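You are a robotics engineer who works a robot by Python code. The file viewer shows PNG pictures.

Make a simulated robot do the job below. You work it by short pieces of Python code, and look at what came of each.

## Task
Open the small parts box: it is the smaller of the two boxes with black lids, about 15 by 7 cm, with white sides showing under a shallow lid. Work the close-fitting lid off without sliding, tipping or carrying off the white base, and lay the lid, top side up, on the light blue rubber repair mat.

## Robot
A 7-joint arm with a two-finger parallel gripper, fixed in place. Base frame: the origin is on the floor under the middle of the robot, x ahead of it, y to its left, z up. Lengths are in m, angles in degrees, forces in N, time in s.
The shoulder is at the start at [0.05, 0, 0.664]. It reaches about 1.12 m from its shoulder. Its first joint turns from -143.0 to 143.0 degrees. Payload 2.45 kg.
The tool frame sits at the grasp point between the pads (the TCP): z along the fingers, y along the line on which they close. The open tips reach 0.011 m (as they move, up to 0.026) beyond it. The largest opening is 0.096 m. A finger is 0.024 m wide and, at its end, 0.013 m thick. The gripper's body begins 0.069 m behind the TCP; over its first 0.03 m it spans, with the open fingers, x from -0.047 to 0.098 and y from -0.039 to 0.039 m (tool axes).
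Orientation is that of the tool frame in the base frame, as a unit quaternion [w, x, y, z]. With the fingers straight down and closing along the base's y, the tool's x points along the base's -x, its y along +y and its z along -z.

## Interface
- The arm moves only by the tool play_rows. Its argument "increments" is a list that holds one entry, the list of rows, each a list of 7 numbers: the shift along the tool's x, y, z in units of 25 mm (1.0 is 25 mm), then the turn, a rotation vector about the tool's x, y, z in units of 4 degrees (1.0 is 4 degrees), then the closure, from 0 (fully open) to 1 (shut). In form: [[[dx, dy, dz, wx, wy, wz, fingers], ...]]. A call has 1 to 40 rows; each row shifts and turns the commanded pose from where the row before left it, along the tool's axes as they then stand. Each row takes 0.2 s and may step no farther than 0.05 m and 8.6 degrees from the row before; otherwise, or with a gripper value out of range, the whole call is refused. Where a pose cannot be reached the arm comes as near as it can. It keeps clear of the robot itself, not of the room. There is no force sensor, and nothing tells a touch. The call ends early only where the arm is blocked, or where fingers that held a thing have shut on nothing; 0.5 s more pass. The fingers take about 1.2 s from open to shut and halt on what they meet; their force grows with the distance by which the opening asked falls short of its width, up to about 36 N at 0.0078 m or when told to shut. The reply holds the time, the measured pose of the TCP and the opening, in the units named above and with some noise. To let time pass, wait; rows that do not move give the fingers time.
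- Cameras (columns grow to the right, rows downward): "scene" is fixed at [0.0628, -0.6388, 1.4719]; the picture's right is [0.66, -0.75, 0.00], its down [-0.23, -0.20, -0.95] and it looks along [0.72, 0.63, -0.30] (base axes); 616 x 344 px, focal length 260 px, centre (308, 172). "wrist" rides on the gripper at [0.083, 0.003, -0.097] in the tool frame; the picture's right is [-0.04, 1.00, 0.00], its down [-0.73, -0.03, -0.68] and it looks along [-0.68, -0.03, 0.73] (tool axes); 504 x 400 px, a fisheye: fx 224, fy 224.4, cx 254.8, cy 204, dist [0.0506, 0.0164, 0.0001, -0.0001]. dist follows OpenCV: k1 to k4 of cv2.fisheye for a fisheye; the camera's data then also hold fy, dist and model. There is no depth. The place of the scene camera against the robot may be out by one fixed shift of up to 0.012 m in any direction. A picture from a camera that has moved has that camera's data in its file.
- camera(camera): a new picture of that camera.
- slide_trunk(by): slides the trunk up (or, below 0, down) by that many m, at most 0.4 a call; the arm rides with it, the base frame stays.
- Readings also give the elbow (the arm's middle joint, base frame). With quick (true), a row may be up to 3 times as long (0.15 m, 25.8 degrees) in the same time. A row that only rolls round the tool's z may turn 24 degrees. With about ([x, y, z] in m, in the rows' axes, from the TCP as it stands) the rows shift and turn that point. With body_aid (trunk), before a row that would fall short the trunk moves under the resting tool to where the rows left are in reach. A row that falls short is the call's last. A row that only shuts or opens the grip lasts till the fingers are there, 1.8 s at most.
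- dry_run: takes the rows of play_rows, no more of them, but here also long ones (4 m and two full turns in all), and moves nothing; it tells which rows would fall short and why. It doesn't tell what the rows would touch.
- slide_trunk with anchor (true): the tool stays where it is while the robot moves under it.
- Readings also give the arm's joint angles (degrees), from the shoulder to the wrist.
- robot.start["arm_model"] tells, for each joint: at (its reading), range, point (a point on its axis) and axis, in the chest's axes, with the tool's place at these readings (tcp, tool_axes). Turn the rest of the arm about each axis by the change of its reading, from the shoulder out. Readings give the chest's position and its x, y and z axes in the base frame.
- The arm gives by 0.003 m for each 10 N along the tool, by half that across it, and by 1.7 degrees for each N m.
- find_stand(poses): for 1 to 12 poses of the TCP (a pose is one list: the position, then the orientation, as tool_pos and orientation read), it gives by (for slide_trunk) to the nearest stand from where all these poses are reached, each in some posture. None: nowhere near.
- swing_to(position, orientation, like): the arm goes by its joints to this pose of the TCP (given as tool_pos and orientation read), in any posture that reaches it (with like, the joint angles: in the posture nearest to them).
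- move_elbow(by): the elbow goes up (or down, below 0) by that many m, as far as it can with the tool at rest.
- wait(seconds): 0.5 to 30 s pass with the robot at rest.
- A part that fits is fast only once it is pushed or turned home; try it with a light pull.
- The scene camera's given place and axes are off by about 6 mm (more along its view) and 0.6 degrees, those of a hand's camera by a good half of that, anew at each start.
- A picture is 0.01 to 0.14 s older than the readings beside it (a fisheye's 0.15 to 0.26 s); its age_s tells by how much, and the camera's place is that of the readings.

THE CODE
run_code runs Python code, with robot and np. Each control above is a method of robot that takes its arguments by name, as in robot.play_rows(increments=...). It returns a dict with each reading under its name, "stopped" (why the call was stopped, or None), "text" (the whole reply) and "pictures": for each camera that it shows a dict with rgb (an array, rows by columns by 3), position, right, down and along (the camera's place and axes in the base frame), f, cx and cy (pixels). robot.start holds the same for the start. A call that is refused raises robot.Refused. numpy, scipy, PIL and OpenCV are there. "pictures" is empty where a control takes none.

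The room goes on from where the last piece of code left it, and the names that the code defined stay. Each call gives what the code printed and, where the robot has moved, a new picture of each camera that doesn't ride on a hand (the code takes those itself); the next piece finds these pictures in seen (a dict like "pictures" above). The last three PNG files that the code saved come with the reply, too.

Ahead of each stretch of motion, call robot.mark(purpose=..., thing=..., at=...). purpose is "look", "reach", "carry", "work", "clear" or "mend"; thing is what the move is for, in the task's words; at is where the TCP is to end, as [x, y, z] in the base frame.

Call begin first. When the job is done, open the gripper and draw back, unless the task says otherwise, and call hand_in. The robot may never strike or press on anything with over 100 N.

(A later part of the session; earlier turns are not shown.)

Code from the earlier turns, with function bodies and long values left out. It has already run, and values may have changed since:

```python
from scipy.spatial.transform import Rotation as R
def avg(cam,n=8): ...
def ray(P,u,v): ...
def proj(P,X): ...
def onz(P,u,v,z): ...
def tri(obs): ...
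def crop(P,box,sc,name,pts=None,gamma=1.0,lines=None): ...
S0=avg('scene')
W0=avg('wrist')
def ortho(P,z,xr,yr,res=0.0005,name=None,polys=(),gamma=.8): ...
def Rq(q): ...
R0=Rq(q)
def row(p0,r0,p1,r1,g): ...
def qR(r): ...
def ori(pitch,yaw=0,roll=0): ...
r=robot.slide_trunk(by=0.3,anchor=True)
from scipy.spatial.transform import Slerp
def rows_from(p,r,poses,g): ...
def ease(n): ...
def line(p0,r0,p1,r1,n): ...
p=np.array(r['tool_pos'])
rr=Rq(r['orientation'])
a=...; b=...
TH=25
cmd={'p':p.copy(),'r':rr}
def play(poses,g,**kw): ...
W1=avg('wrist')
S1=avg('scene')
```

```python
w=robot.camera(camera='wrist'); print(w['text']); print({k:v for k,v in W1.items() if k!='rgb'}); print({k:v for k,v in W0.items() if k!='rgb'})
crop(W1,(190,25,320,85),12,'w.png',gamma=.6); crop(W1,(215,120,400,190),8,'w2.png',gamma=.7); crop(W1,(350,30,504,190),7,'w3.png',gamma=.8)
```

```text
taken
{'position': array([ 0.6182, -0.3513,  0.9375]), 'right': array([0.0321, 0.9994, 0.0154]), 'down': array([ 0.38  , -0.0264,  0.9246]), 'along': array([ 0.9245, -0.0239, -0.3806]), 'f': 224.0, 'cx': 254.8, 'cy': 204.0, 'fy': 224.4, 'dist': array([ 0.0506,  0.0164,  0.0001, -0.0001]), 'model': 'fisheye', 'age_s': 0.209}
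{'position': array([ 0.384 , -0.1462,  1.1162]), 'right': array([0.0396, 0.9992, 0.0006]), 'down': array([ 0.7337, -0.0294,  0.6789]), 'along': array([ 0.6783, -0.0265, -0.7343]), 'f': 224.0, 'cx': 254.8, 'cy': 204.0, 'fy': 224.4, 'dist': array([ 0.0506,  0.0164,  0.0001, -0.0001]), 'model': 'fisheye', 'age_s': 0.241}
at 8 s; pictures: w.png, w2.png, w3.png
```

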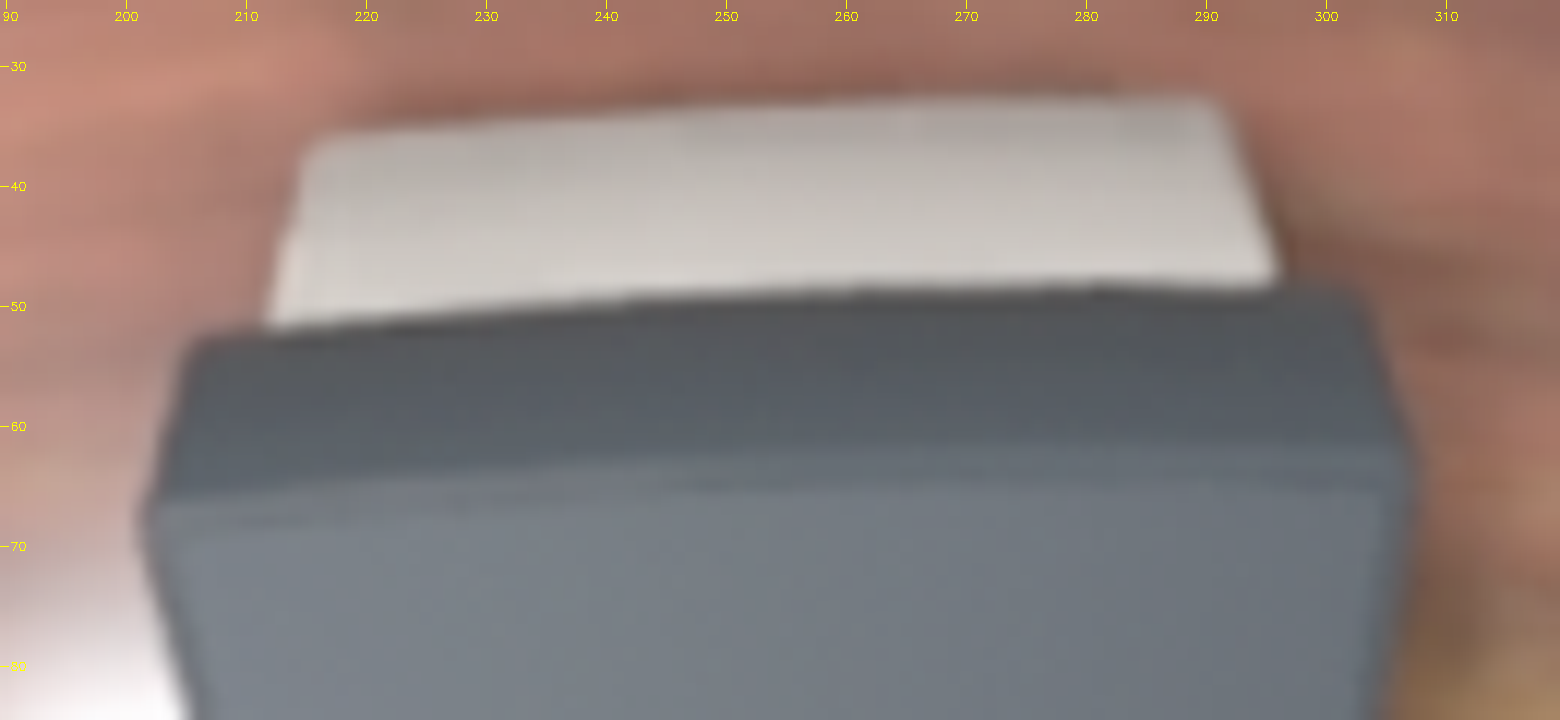

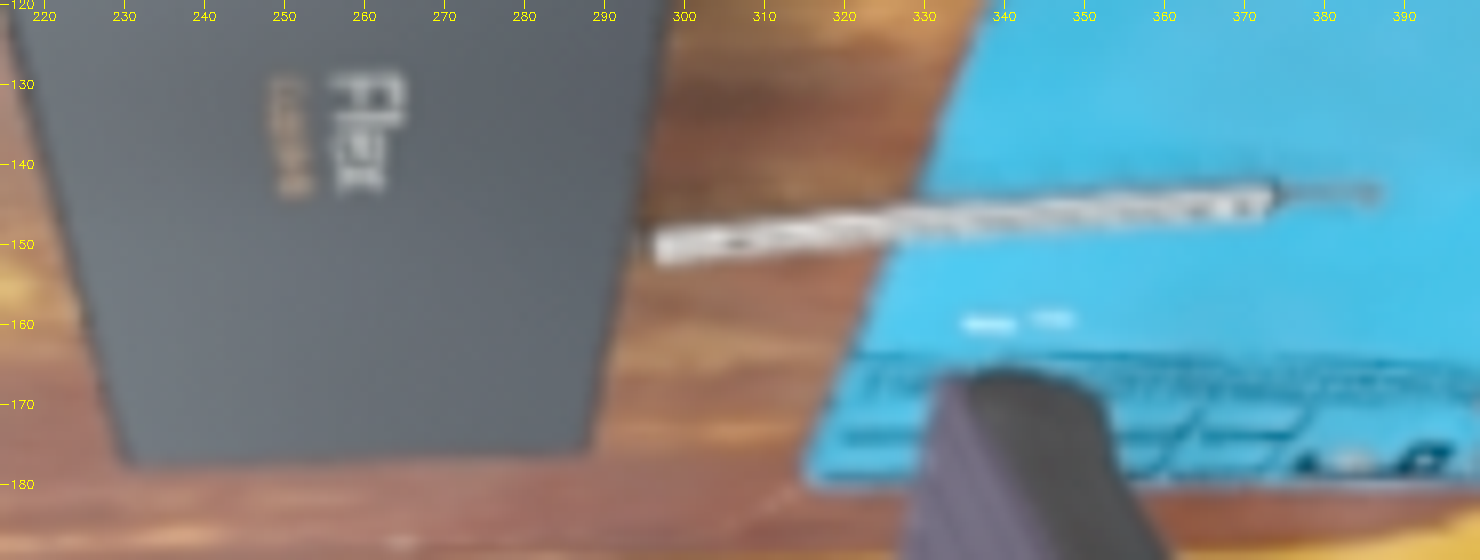

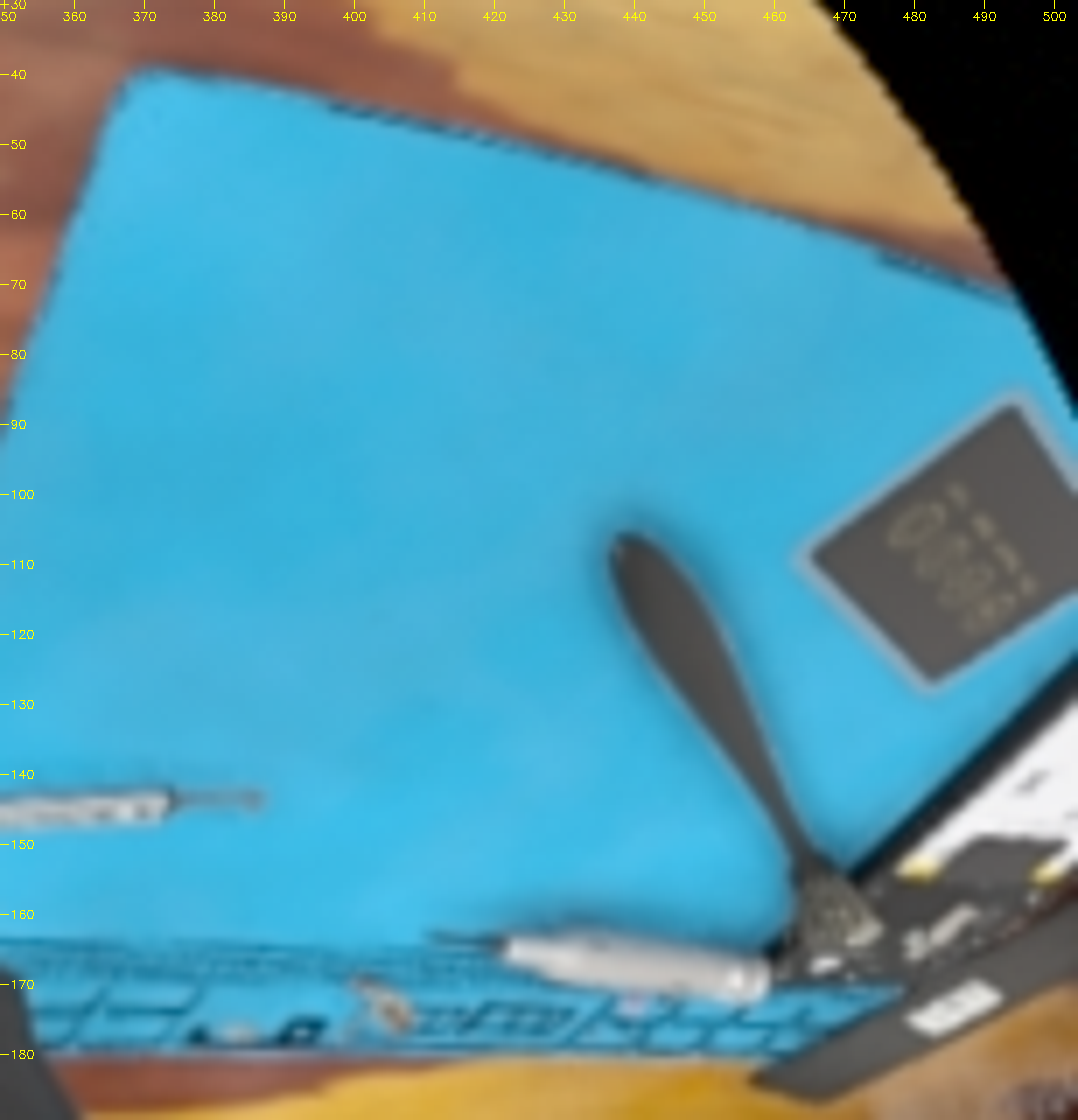

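```python
from scipy.optimize import least_squares
def tool2base(res,x): return np.array(res['tool_pos'])+Rq(res['orientation']).apply(x)
tips=np.array([[sx*.012,sy*.048,.011] for sy in (1,-1) for sx in (1,-1)])
uv=proj(W0,tool2base(robot.start,tips)); print(uv)
crop(W1,(135,155,205,260),10,'w.png',pts=uv,gamma=.7); crop(W1,(310,155,380,260),10,'w2.png',pts=uv,gamma=.7)
```

```text
[[334.4446 167.837 ]
 [327.7795 198.275 ]
 [173.9947 173.1975]
 [183.4376 202.5867]]
at 8 s; pictures: w.png, w2.png
```

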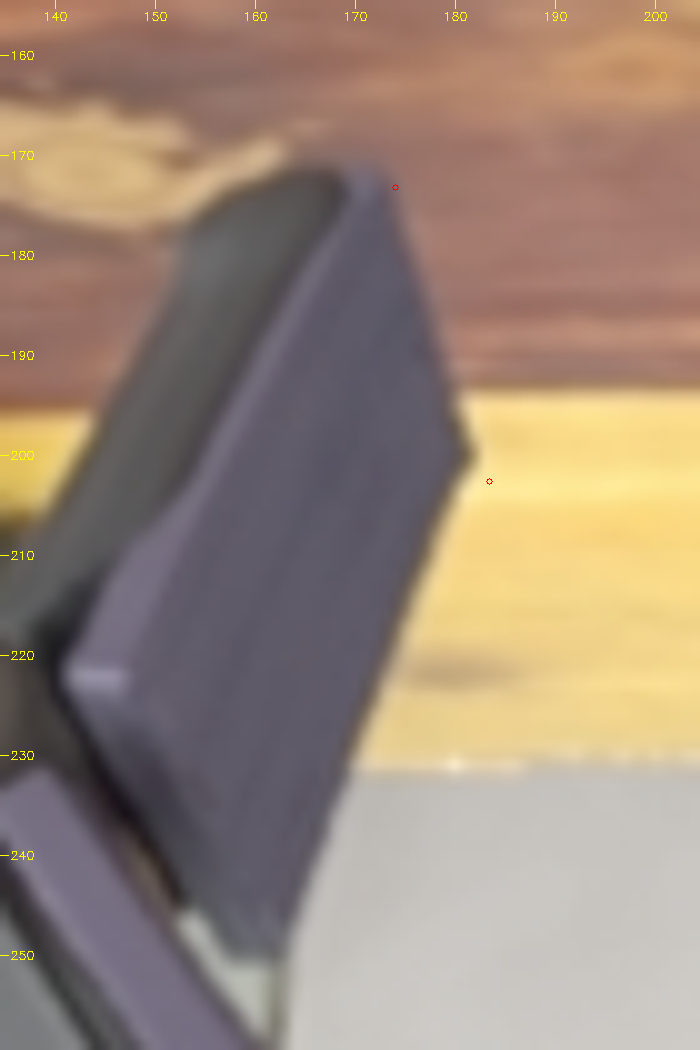

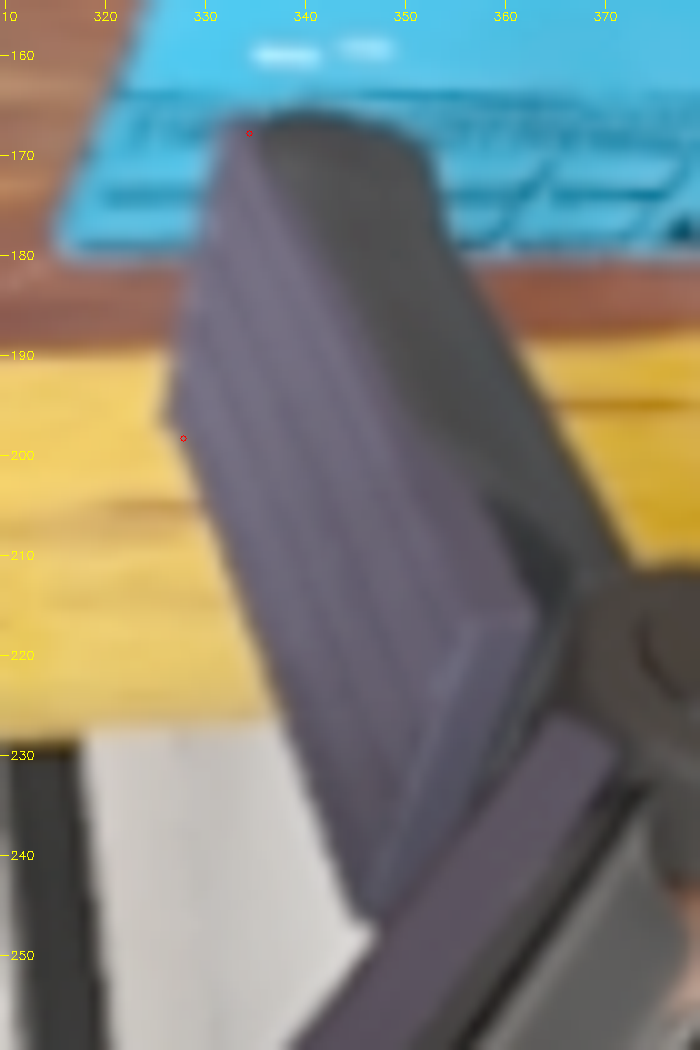

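```python
def corr(P,e):
    Q=dict(P); M=np.stack([P['right'],P['down'],P['along']],1)
    Q['position']=P['position']+M@e[:3]; M2=M@R.from_rotvec(e[3:6]).as_matrix()
    Q['right'],Q['down'],Q['along']=M2.T; return Q
tipobs=np.array([[332,166],[325.6,196],[172.6,171.3],[182,200.2]])
views={'S0':S0,'W0':W0,'W1':W1}
obs={'topFL':{'S0':(384.5,276.5),'W0':(193.8,257.7),'W1':(288.3,176)},
'topFR':{'S0':(402.6,285.3),'W0':(169,257.3),'W1':(229.8,178)},
'topNL':{'S0':(364,300.6),'W0':(176.8,216.5),'W1':(308,63.5)},
'topNR':{'S0':(383.7,311.7),'W1':(200.8,67.7)},
'rimNL':{'S0':(363.7,304.8),'W0':(179.8,210.3),'W1':(302.7,48.8)},
'rimNR':{'S0':(383.2,315.6),'W1':(205.2,52.7)},
'botNL':{'S0':(364.5,313.3),'W0':(182.3,202),'W1':(291,32.5)},
'botNR':{'S0':(381.8,323.7),'W1':(215,35.8)},
'matNR':{'S0':(347.8,303.8),'W0':(211,199.6),'W1':(367.7,37.5)},
'matFR':{'S0':(380.8,267),'W0':(224.7,264),'W1':(314,180.7)},
'cardA':{'S0':(311.2,276.6),'W0':(294.3,204.5),'W1':(494.3,86.6)},
'cardB':{'S0':(320.4,273),'W0':(286,218),'W1':(464.8,109)},
'cardC':{'S0':(312,263.4),'W0':(312.3,224.6)},
'cardD':{'S0':(303.4,266.7),'W0':(321.3,212)},
'brush':{'S0':(330.6,277),'W0':(265,220.3),'W1':(438.3,105.7)},
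'drvtip':{'W0':(252,241),'W1':(387,143.5)},
'drvneck':{'W0':(243.8,242),'W1':(373.7,143.8)},
}
obs['cardA']['W1']=(494.3,86.6); obs['cardB']['W1']=(464.8,109); obs['cardC']['W1']=(482.5,127.3)
for k,o in obs.items(): print(k,tri([(views[v],*uv) for v,uv in o.items()]))
```

```text
topFL (array([ 0.8586, -0.3199,  0.8041]), [array([-0.97,  0.99]), array([0.86, 1.29]), array([-3.33,  1.21])])
topFR (array([ 0.8605, -0.3904,  0.803 ]), [array([-0.46,  1.05]), array([0.79, 1.2 ]), array([-1.83,  0.8 ])])
topNL (array([ 0.7033, -0.3205,  0.8061]), [array([-1.29,  0.74]), array([0.16, 1.43]), array([-4.65,  1.71])])
topNR (array([ 0.7081, -0.3899,  0.8029]), [array([-0.82,  0.76]), array([-1.54,  4.97])])
rimNL (array([ 0.7048, -0.3198,  0.786 ]), [array([-1.31,  1.02]), array([-0.13,  1.33]), array([-3.04,  3.02])])
rimNR (array([ 0.7062, -0.3892,  0.7879]), [array([-1.2 ,  0.86]), array([-2.58,  6.03])])
botNL (array([ 0.7086, -0.3238,  0.7522]), [array([-1.14,  0.46]), array([-0.26,  0.34]), array([-2.54,  3.07])])
botNR (array([ 0.7101, -0.3864,  0.751 ]), [array([-1.03,  0.52]), array([-2.29,  3.9 ])])
matNR (array([ 0.707 , -0.257 ,  0.7509]), [array([-1.42,  0.36]), array([-0.55,  0.89]), array([-3.3 ,  1.84])])
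matFR (array([ 0.9636, -0.2586,  0.7555]), [array([-0.73,  0.68]), array([0.53, 0.76]), array([-1.91,  0.86])])
cardA (array([ 0.7243, -0.0734,  0.7558]), [array([-0.99,  0.5 ]), array([-0.82,  0.8 ]), array([-1.08,  1.52])])
cardB (array([ 0.7673, -0.0885,  0.7552]), [array([-0.6 ,  0.46]), array([-0.32,  0.68]), array([-0.71,  0.88])])
cardC (array([ 0.7941, -0.0212,  0.7544]), [array([-0.47,  0.26]), array([-0.31,  0.36]), array([-0.55,  0.66])])
cardD (array([ 0.7634, -0.0002,  0.7438]), [array([-0.17,  0.42]), array([0.07, 0.79])])
brush (array([ 0.7686, -0.1382,  0.7596]), [array([-0.83,  0.88]), array([-0.35,  0.78]), array([-0.91,  2.23])])
drvtip (array([ 0.8463, -0.1716,  0.7575]), [array([-0.  ,  0.16]), array([-0.  , -0.29])])
drvneck (array([ 0.8475, -0.193 ,  0.7588]), [array([-0.01,  0.01]), array([-0.01, -0.02])])
at 8 s; pictures: none, as the robot has not moved
```

```python
def boxpts(b):
    cx,cy,yaw,L,Wd,zt,zr,zb,ins=b; c,s=np.cos(yaw),np.sin(yaw); o={}
    for nm,z,i in [('top',zt,0),('rim',zr,0),('bot',zb,ins)]:
        for a,sa in [('F',1),('N',-1)]:
            for l,sl in [('L',1),('R',-1)]:
                u,v=sa*(L/2-i),sl*(Wd/2-i); o[nm+a+l]=np.array([cx+c*u-s*v,cy+s*u+c*v,z])
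    return o
def fit():
    free=[k for k in obs if k[:3] not in('top','rim','bot')]
    X0=[tri([(views[v],*uv) for v,uv in obs[k].items()])[0] for k in free]
    wv=[v for v in views if v[0]=='W']
    x0=np.r_[np.zeros(12),[.783,-.356,0,.154,.07,.804,.787,.751,.003],np.zeros(6*len(wv)),np.ravel(X0)]
    def un(x):
        V={v:corr(P,x[:6] if v[0]=='W' else x[6:12]) for v,P in views.items()}
        for i,v in enumerate(wv): V[v]=corr(V[v],x[21+6*i:27+6*i])
        pts=boxpts(x[12:21]); pts.update(dict(zip(free,x[21+6*len(wv):].reshape(-1,3)))); return V,pts
    def f(x):
        V,pts=un(x); r=[]
        for k,o in obs.items():
            for v,uv in o.items(): r+=list((proj(V[v],pts[k])-uv)/.45)
        r+=list(((proj(corr(W0,x[:6]),tool2base(robot.start,tips))-tipobs)/[.5,1.]).ravel())
        r+=list(x[:3]/.003)+list(x[3:6]/.006)+list(x[6:9]/.009)+list(x[9:12]/.01)
        r+=list(x[21:21+6*len(wv)]/np.tile([.0004]*3+[.001]*3,len(wv)))
        return np.array(r)
    s=least_squares(f,x0,loss='soft_l1',x_scale=.001); sd=np.sqrt(np.diag(np.linalg.inv(s.jac.T@s.jac)))
    print('rms',np.sqrt(np.mean(s.fun**2))); print('wrist',s.x[:6],'scene',s.x[6:12]); print('box',s.x[12:21],sd[12:21])
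    V,pts=un(s.x)
    for k in free: print(k,pts[k])
    return s.x,V,pts
xx,V,pts=fit()
ortho(V['W1'],.754,(.66,.98),(-.42,.04),res=.0004,name='w.png');
```

```text
rms 0.5283753092335756
wrist [ 0.0012  0.0016 -0.0008  0.0014  0.0005 -0.0009] scene [-0.0027  0.0046  0.0114 -0.0007 -0.0009  0.006 ]
box [ 0.7753 -0.3511  0.0042  0.1486  0.0688  0.8088  0.7893  0.7555  0.0037] [0.0019 0.0006 0.004  0.0017 0.0008 0.0016 0.0018 0.0022 0.0003]
matNR [ 0.7042 -0.2537  0.7528]
matFR [ 0.9534 -0.2564  0.7602]
cardA [ 0.7225 -0.0703  0.7559]
cardB [ 0.7659 -0.0859  0.7556]
cardC [ 0.7928 -0.0187  0.7549]
cardD [ 0.7544 -0.0016  0.7508]
brush [ 0.7664 -0.1356  0.7592]
drvtip [ 0.8468 -0.1698  0.7584]
drvneck [ 0.8479 -0.1913  0.7595]
at 8 s; pictures: w.png
```

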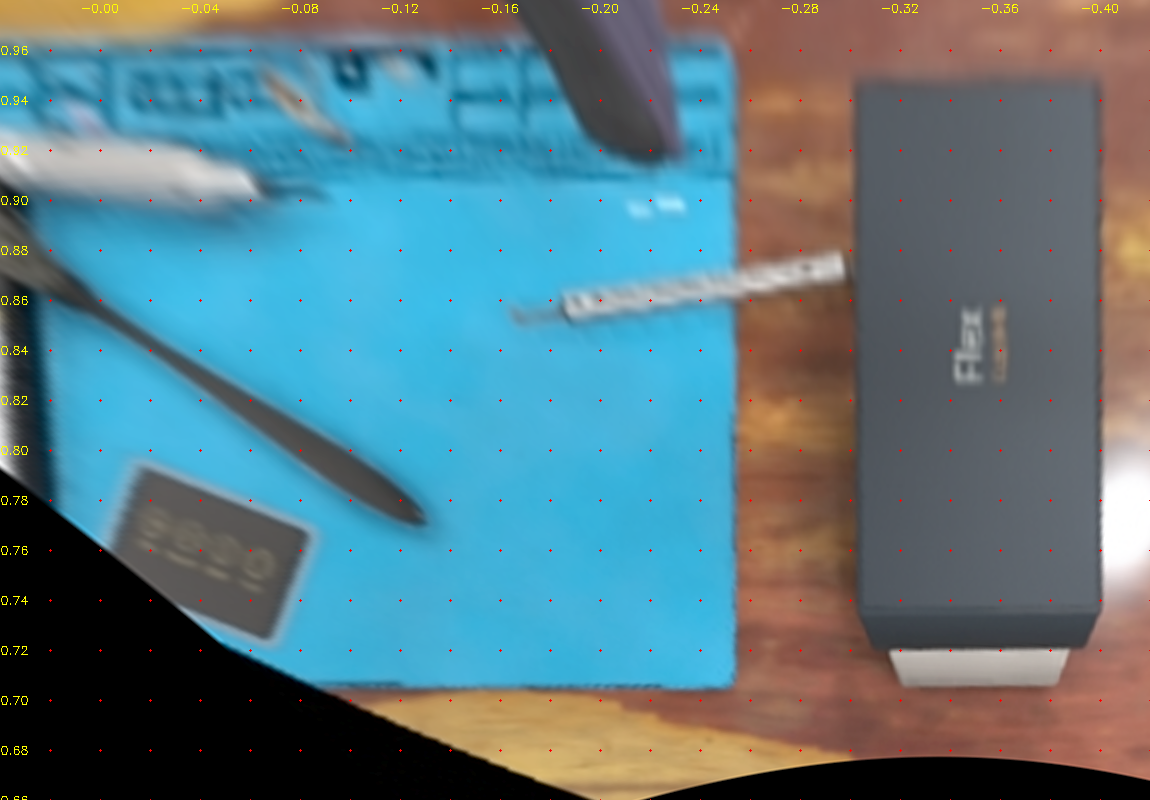

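```python
def camM(P):
    M=np.stack([P['right'],P['down'],P['along']],1); return R.from_matrix(M)
RC=R0.inv()*camM(W0); PC=R0.inv().apply(W0['position']-np.array(robot.start['tool_pos']))
def toolpose(P):
    r=camM(P)*RC.inv(); return P['position']-r.apply(PC),r
pm,rm=toolpose(W1); print(pm,np.degrees((rm*ori(TH).inv()).as_rotvec()))
cmd['p']=pm; cmd['r']=rm
G=np.array([.770,-.3511,.817])
robot.mark(purpose='reach',thing='lid of the small parts box',at=list(G))
play(line(cmd['p'],cmd['r'],G,ori(TH,.2),8),np.minimum(np.arange(1,9)*.04,.12))
W2=avg('wrist'); W2=avg('wrist'); S2=avg('scene')
pm,rm=toolpose(W2); print(pm,np.degrees((rm*ori(TH).inv()).as_rotvec()))
C=corr(W2,xx[:6]); B=boxpts(xx[12:21])
crop(W2,(0,0,504,400),3,'w.png',gamma=.8,pts=[proj(C,v) for v in B.values()]); crop(S2,(320,240,440,340),10,'s.png',gamma=.7)
```

```text
[ 0.7354 -0.3546  0.8853] [-0.1032  0.1133  0.204 ]
t: 10.3
tool_pos: [0.7694, -0.3539, 0.8176]
orientation: [0.215, 0.003, 0.977, -0.001]
grip_width: 0.0846
joint angles: [10.4, 28.7, 14.1, 4.9, 16.3, 18.4, -45.7]
elbow: [0.4911, -0.2291, 1.1398]
joints allow a turn about the tool's z of: [220.0, -150.0]
trunk travel left (down, up): [-0.624, 0.016]
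chest position: [0.0003, 0.0005, 1.0487]
chest axes: [[1.0, 0.0, 0.0], [0.0, 1.0, 0.0], [0.0, 0.0, 1.0]]
stopped None err mm [-0.6 -2.8  0.6] deg [-0.0378  0.1784 -0.5603]
[ 0.7706 -0.3532  0.8172] [-0.0307  0.1305 -0.2514]
at 10 s; pictures: scene, w.png, s.png
```

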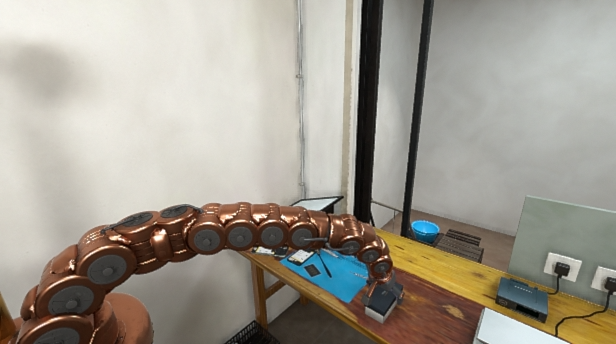

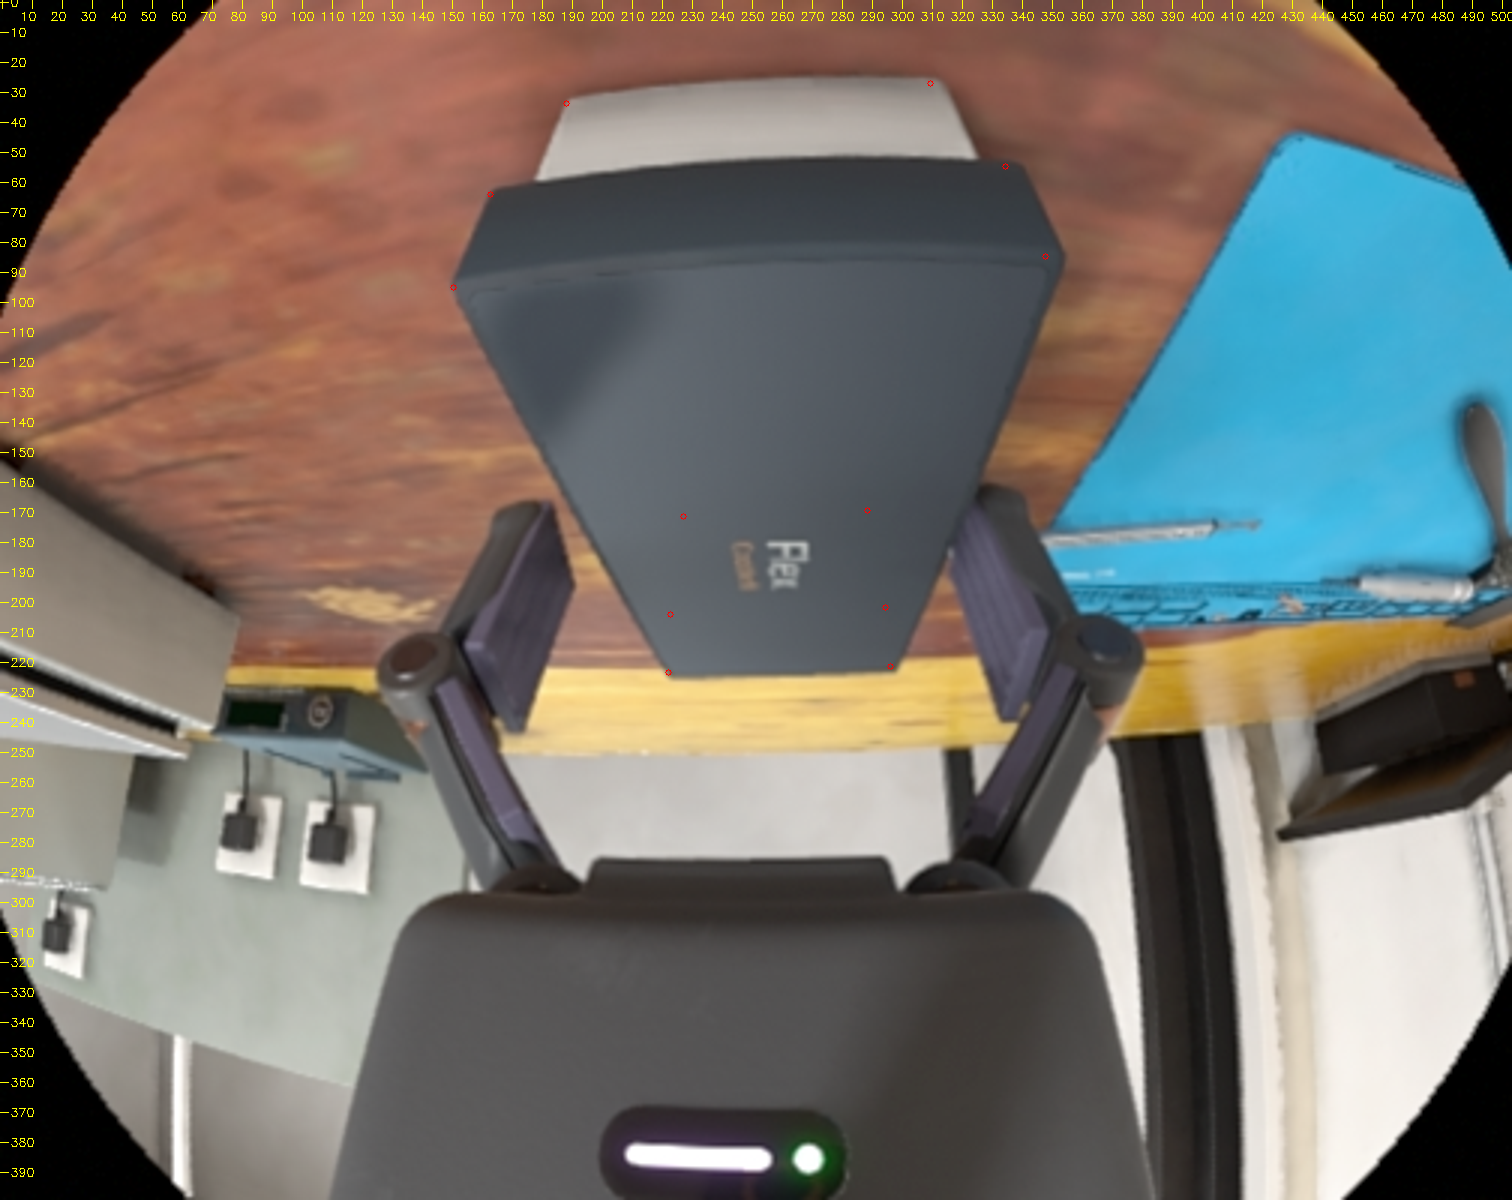

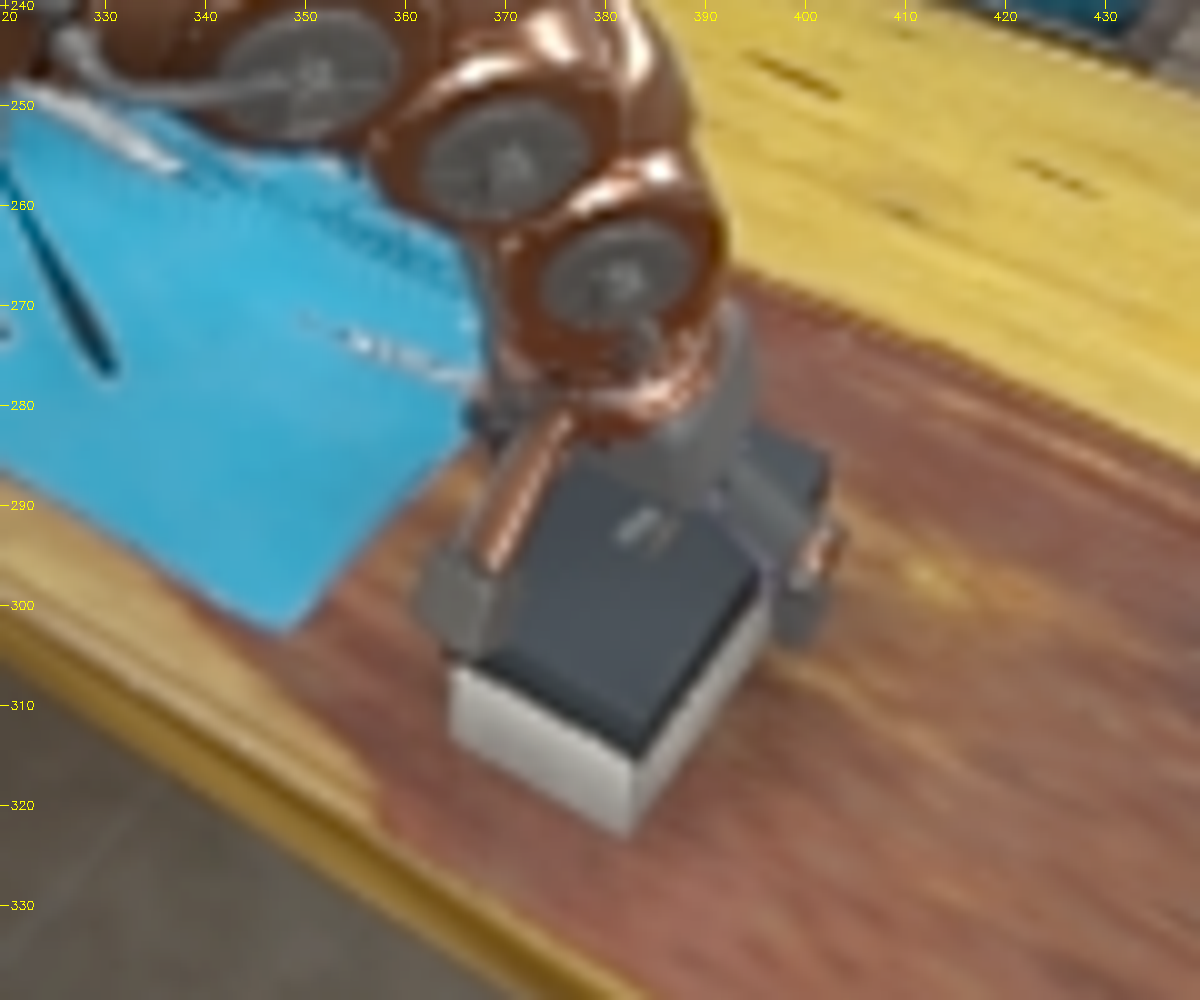

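```python
crop(W2,(140,15,370,110),7,'w.png',gamma=.6); crop(W2,(160,150,350,235),8,'w2.png',gamma=.6); crop(W2,(340,30,504,210),6,'w3.png',gamma=.8)
for i in range(4):
    P=robot.camera(camera='wrist')['pictures']['wrist']; print(toolpose(P)[0])
```

```text
[ 0.7706 -0.3532  0.8172]
[ 0.7706 -0.3532  0.8172]
[ 0.7706 -0.3532  0.8172]
[ 0.7706 -0.3532  0.8172]
at 10 s; pictures: w.png, w2.png, w3.png
```

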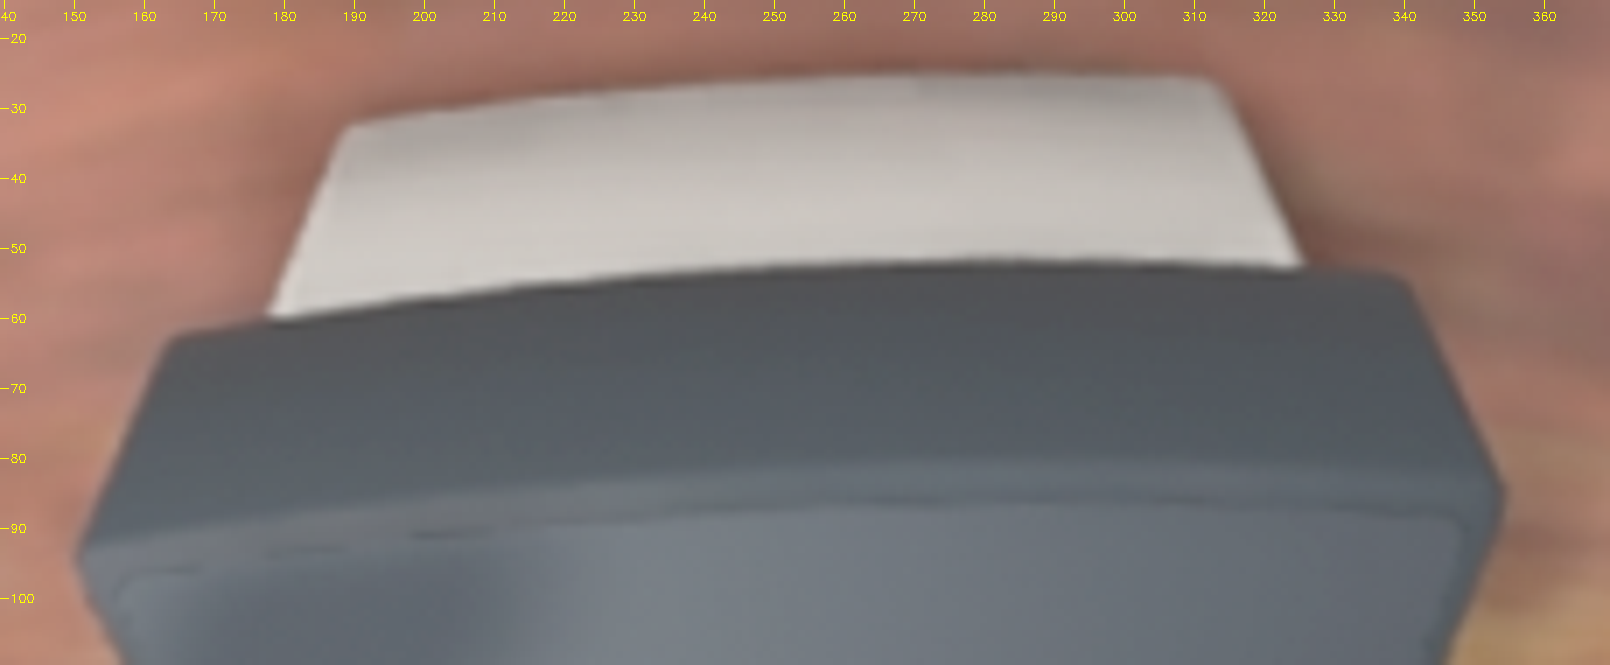

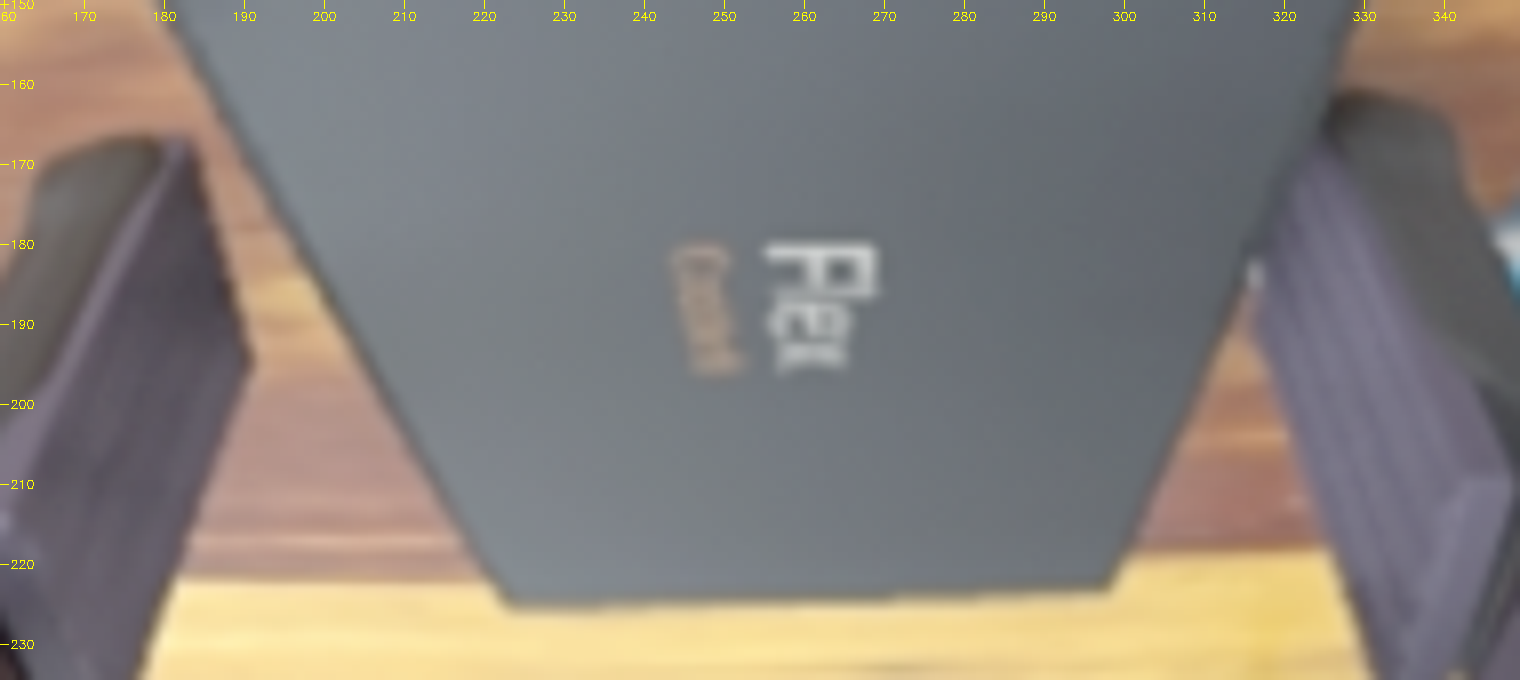

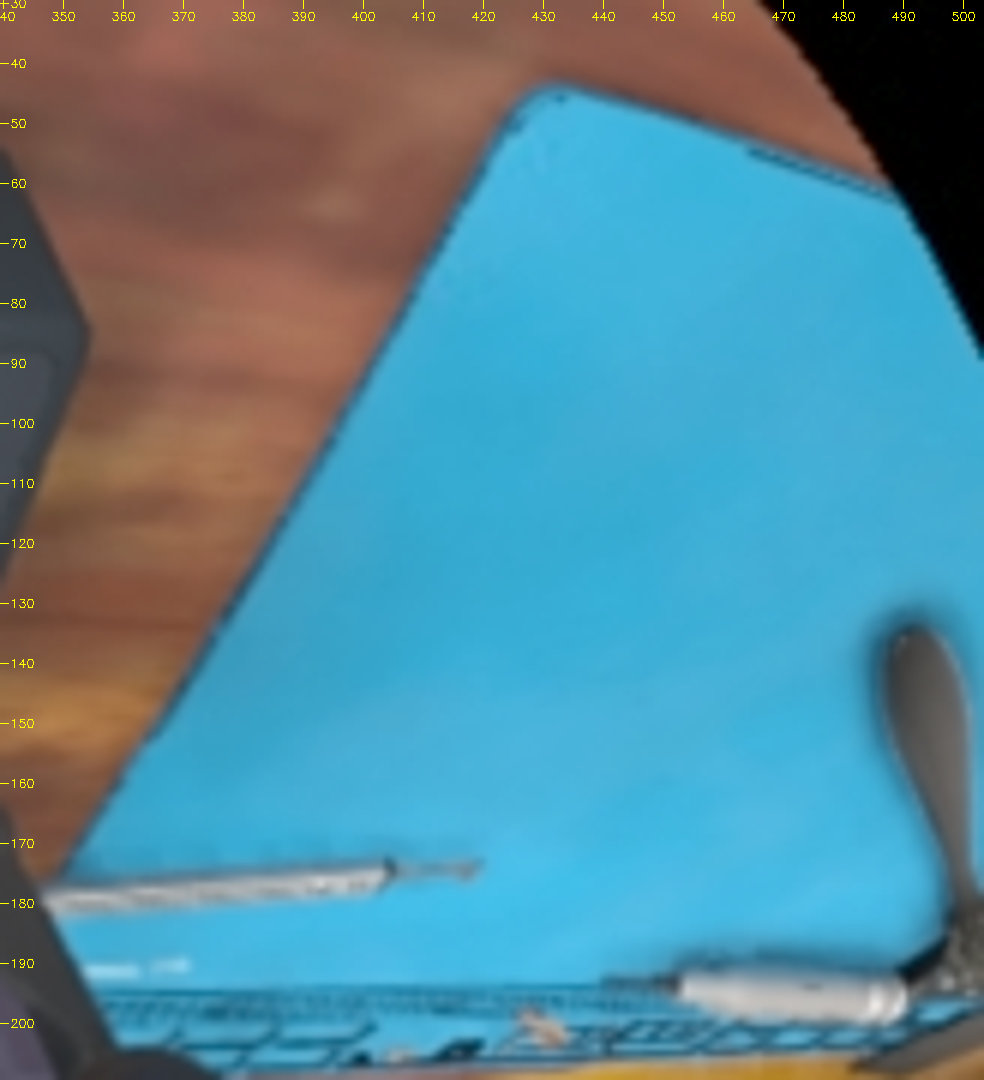

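```python
views['W2']=W2
for k,uv in {'topFL':(298.5,223.2),'topFR':(222.6,225.6),'topNL':(354.8,84),'topNR':(149.7,93.3),'rimNL':(340,53.8),'rimNR':(163.2,62.8),'botNL':(313,25.7),'botNR':(188.7,32.5),'matNR':(428.7,41),'brush':(490,133.7),'drvtip':(419.7,174),'drvneck':(404,174.7)}.items(): obs[k]['W2']=uv
xx,V,pts=fit()
C=corr(W2,xx[:6]); pm,rm=toolpose(W2)
def tipfit(W,o):
    C=corr(W,xx[:6]); pm,rm=toolpose(W)
    s=least_squares(lambda x:np.ravel([proj(C,pm+rm.apply([sx*.012,sy*x[0]/2+x[2],x[1]]))-uv for (sx,sy),uv in o.items()]),[.08,.015,0]); return s.x,s.fun
print(tipfit(W1,dict(zip([(1,1),(-1,1),(1,-1),(-1,-1)],tipobs))))
print(tipfit(W2,{(-1,1):(316,190.7),(1,-1):(183,166.3),(-1,-1):(191.2,194.7)}))
print(xx[21:39].reshape(3,6))
# lid in this view only
def lidfit(W,o,b):
    C=corr(W,xx[:6]); B=boxpts(np.r_[0,0,0,b[3:]]); 
    s=least_squares(lambda x:np.ravel([proj(C,R.from_rotvec(x[3:]).apply(B[k]-[0,0,b[5]])+x[:3])-uv for k,uv in o.items()]),np.r_[toolpose(W)[0],0,0,0]); return s.x[:3],np.degrees(s.x[3:]),np.round(s.fun,1)
print(lidfit(W2,{k:o['W2'] for k,o in obs.items() if k[:3] in('top','rim','bot')},xx[12:21]))
```

```text
rms 0.7387831753783286
wrist [ 0.0012  0.0017 -0.0009  0.0023  0.0001  0.0002] scene [-0.0027  0.0058  0.0154 -0.0003 -0.0006  0.0083]
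box [ 0.7725 -0.3502  0.0031  0.1476  0.0683  0.8106  0.7915  0.7581  0.0038] [0.0014 0.0005 0.0032 0.0014 0.0006 0.001  0.0012 0.0015 0.0001]
matNR [ 0.7009 -0.2535  0.7579]
matFR [ 0.9491 -0.2563  0.7628]
cardA [ 0.7203 -0.0713  0.7589]
cardB [ 0.7634 -0.0868  0.7586]
cardC [ 0.79   -0.0202  0.7581]
cardD [ 0.7517 -0.0032  0.7541]
brush [ 0.7636 -0.1365  0.7627]
drvtip [ 0.8425 -0.1705  0.7621]
drvneck [ 0.8442 -0.1916  0.7624]
(array([ 0.0961,  0.011 , -0.    ]), array([-0.0365, -0.3793,  0.0436,  0.1627, -0.0135, -0.1573,  0.015 ,
        0.338 ]))
(array([ 0.0853,  0.0165, -0.0001]), array([ 0.0084,  0.36  , -0.0171, -0.6739, -0.0213,  0.2516]))
[[-0.0001  0.0003 -0.     -0.0007 -0.0002 -0.0006]
 [ 0.0005  0.0001 -0.0016  0.      0.0008  0.0025]
 [-0.0003 -0.0005  0.0005  0.0008 -0.0005 -0.0004]]
(array([ 0.7723, -0.3498,  0.8115]), array([-0.074 , -0.1933,  0.1547]), array([-0.4,  0.1,  0.2,  0.1, -0.2, -0.1,  0.3,  0.4,  0.2, -0.2, -0.4,
       -0.2,  0.1,  0.1,  0.2, -0.2]))
at 10 s; pictures: none, as the robot has not moved
```

```python
cmd['p']=pm; cmd['r']=rm
G=np.array([.7665,-.3498,.819])
robot.mark(purpose='reach',thing='lid of the small parts box',at=list(G))
play(line(cmd['p'],cmd['r'],G,ori(TH,.1),3),[.12,.16,.20])
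W3=avg('wrist'); W3=avg('wrist')
pm,rm=toolpose(W3); print(pm,np.degrees((rm*ori(TH).inv()).as_rotvec()))
crop(W3,(140,15,370,110),7,'w.png',gamma=.6); crop(W3,(160,150,350,235),8,'w2.png',gamma=.6)
```

```text
t: 11.2
tool_pos: [0.7658, -0.3516, 0.82]
orientation: [0.219, 0.0, 0.976, 0.001]
grip_width: 0.0768
joint angles: [10.3, 28.0, 14.3, 5.8, 16.1, 17.7, -46.8]
elbow: [0.486, -0.2298, 1.1442]
joints allow a turn about the tool's z of: [220.0, -150.0]
trunk travel left (down, up): [-0.624, 0.016]
chest position: [0.0003, 0.0004, 1.0487]
chest axes: [[1.0, 0.0, 0.0], [0.0, 1.0, 0.0001], [0.0, -0.0001, 1.0]]
stopped None err mm [-0.7 -1.8  1. ] deg [ 0.1121 -0.2936 -0.0752]
[ 0.767  -0.3501  0.8197] [ 0.1115 -0.2209  0.0093]
at 11 s; pictures: scene, w.png, w2.png
```

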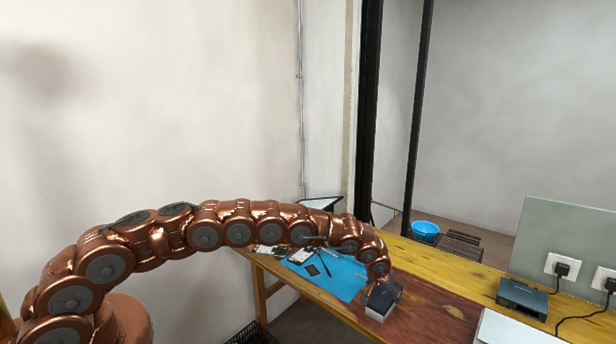

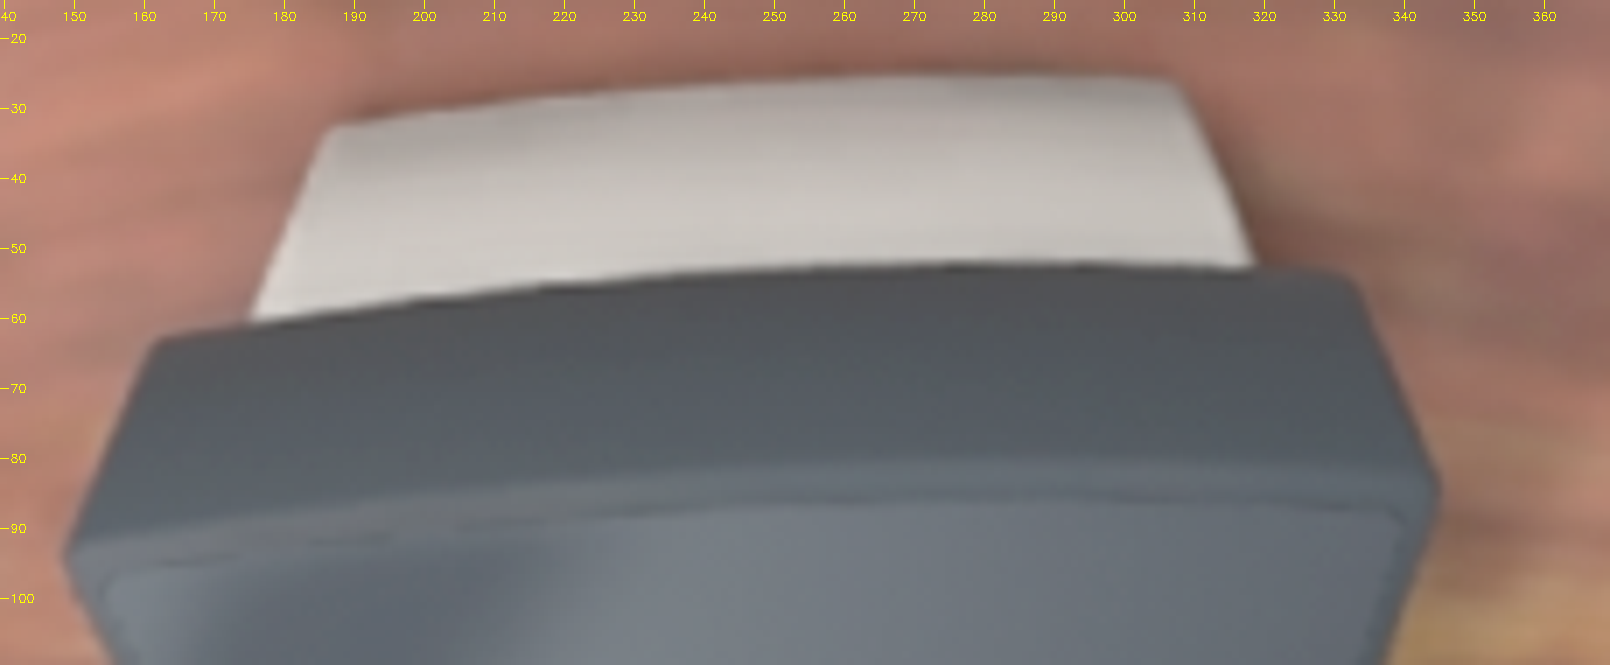

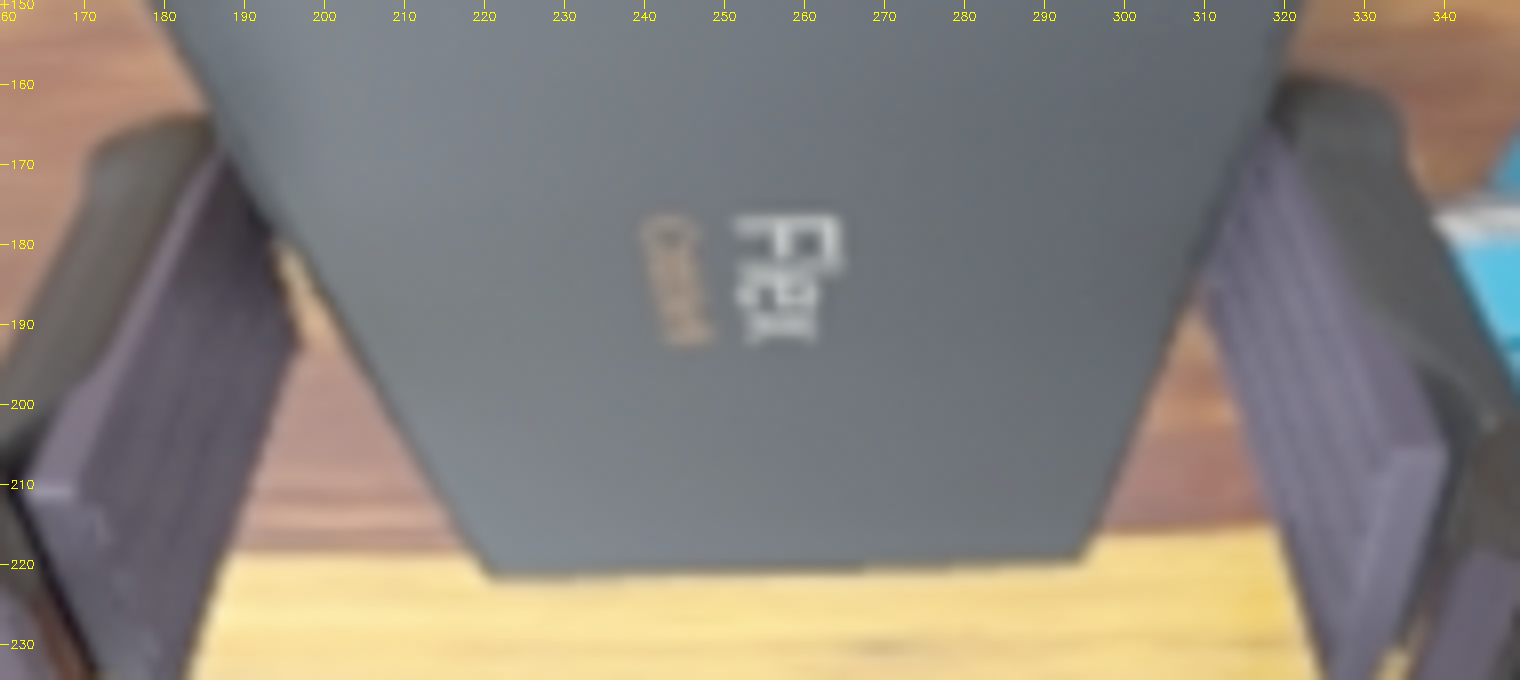

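```python
o3={'topFL':(295,219.8),'topFR':(220.3,222.1),'topNL':(345.6,83.6),'topNR':(148,93),'rimNL':(332.3,53.7),'rimNR':(161.3,63),'botNL':(307.4,25.7),'botNR':(186.3,32.8)}
print(lidfit(W3,o3,xx[12:21]))
cmd['p']=pm; cmd['r']=rm
G=pm+[0,.0005,0]; GC=.312
robot.mark(purpose='reach',thing='lid of the small parts box',at=list(G))
play(line(cmd['p'],cmd['r'],G,rm,2)+[(G,rm)]*3,[.24,.275,GC,GC,GC])
W4=avg('wrist'); W4=avg('wrist'); S4=avg('scene')
pm,rm=toolpose(W4); print(pm,np.degrees((rm*ori(TH).inv()).as_rotvec()))
crop(W4,(140,15,370,110),7,'w.png',gamma=.6); crop(W4,(160,150,350,235),8,'w2.png',gamma=.6)
```

```text
(array([ 0.7705, -0.349 ,  0.8107]), array([0.1008, 0.0362, 0.1973]), array([-0.4,  0.1,  0.1, -0. , -0.3, -0.4,  0.4,  0.4,  0.3, -0.1, -0.5,
       -0. ,  0.3,  0.3,  0.1, -0.1]))
t: 12.8
tool_pos: [0.7661, -0.3493, 0.8203]
orientation: [0.218, -0.005, 0.976, 0.002]
grip_width: 0.0701
joint angles: [10.4, 28.0, 14.2, 5.9, 16.3, 17.7, -47.4]
elbow: [0.486, -0.2298, 1.1442]
joints allow a turn about the tool's z of: [220.0, -150.0]
trunk travel left (down, up): [-0.624, 0.016]
chest position: [0.0003, 0.0005, 1.0487]
chest axes: [[1.0, 0.0, 0.0], [0.0, 1.0, 0.0], [0.0, 0.0, 1.0]]
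stopped None err mm [-0.8691  0.2802  0.5677] deg [-0.0129  0.0384  0.5997]
[ 0.766  -0.3493  0.8203] [ 0.0306 -0.2192  0.472 ]
at 13 s; pictures: scene, w.png, w2.png
```

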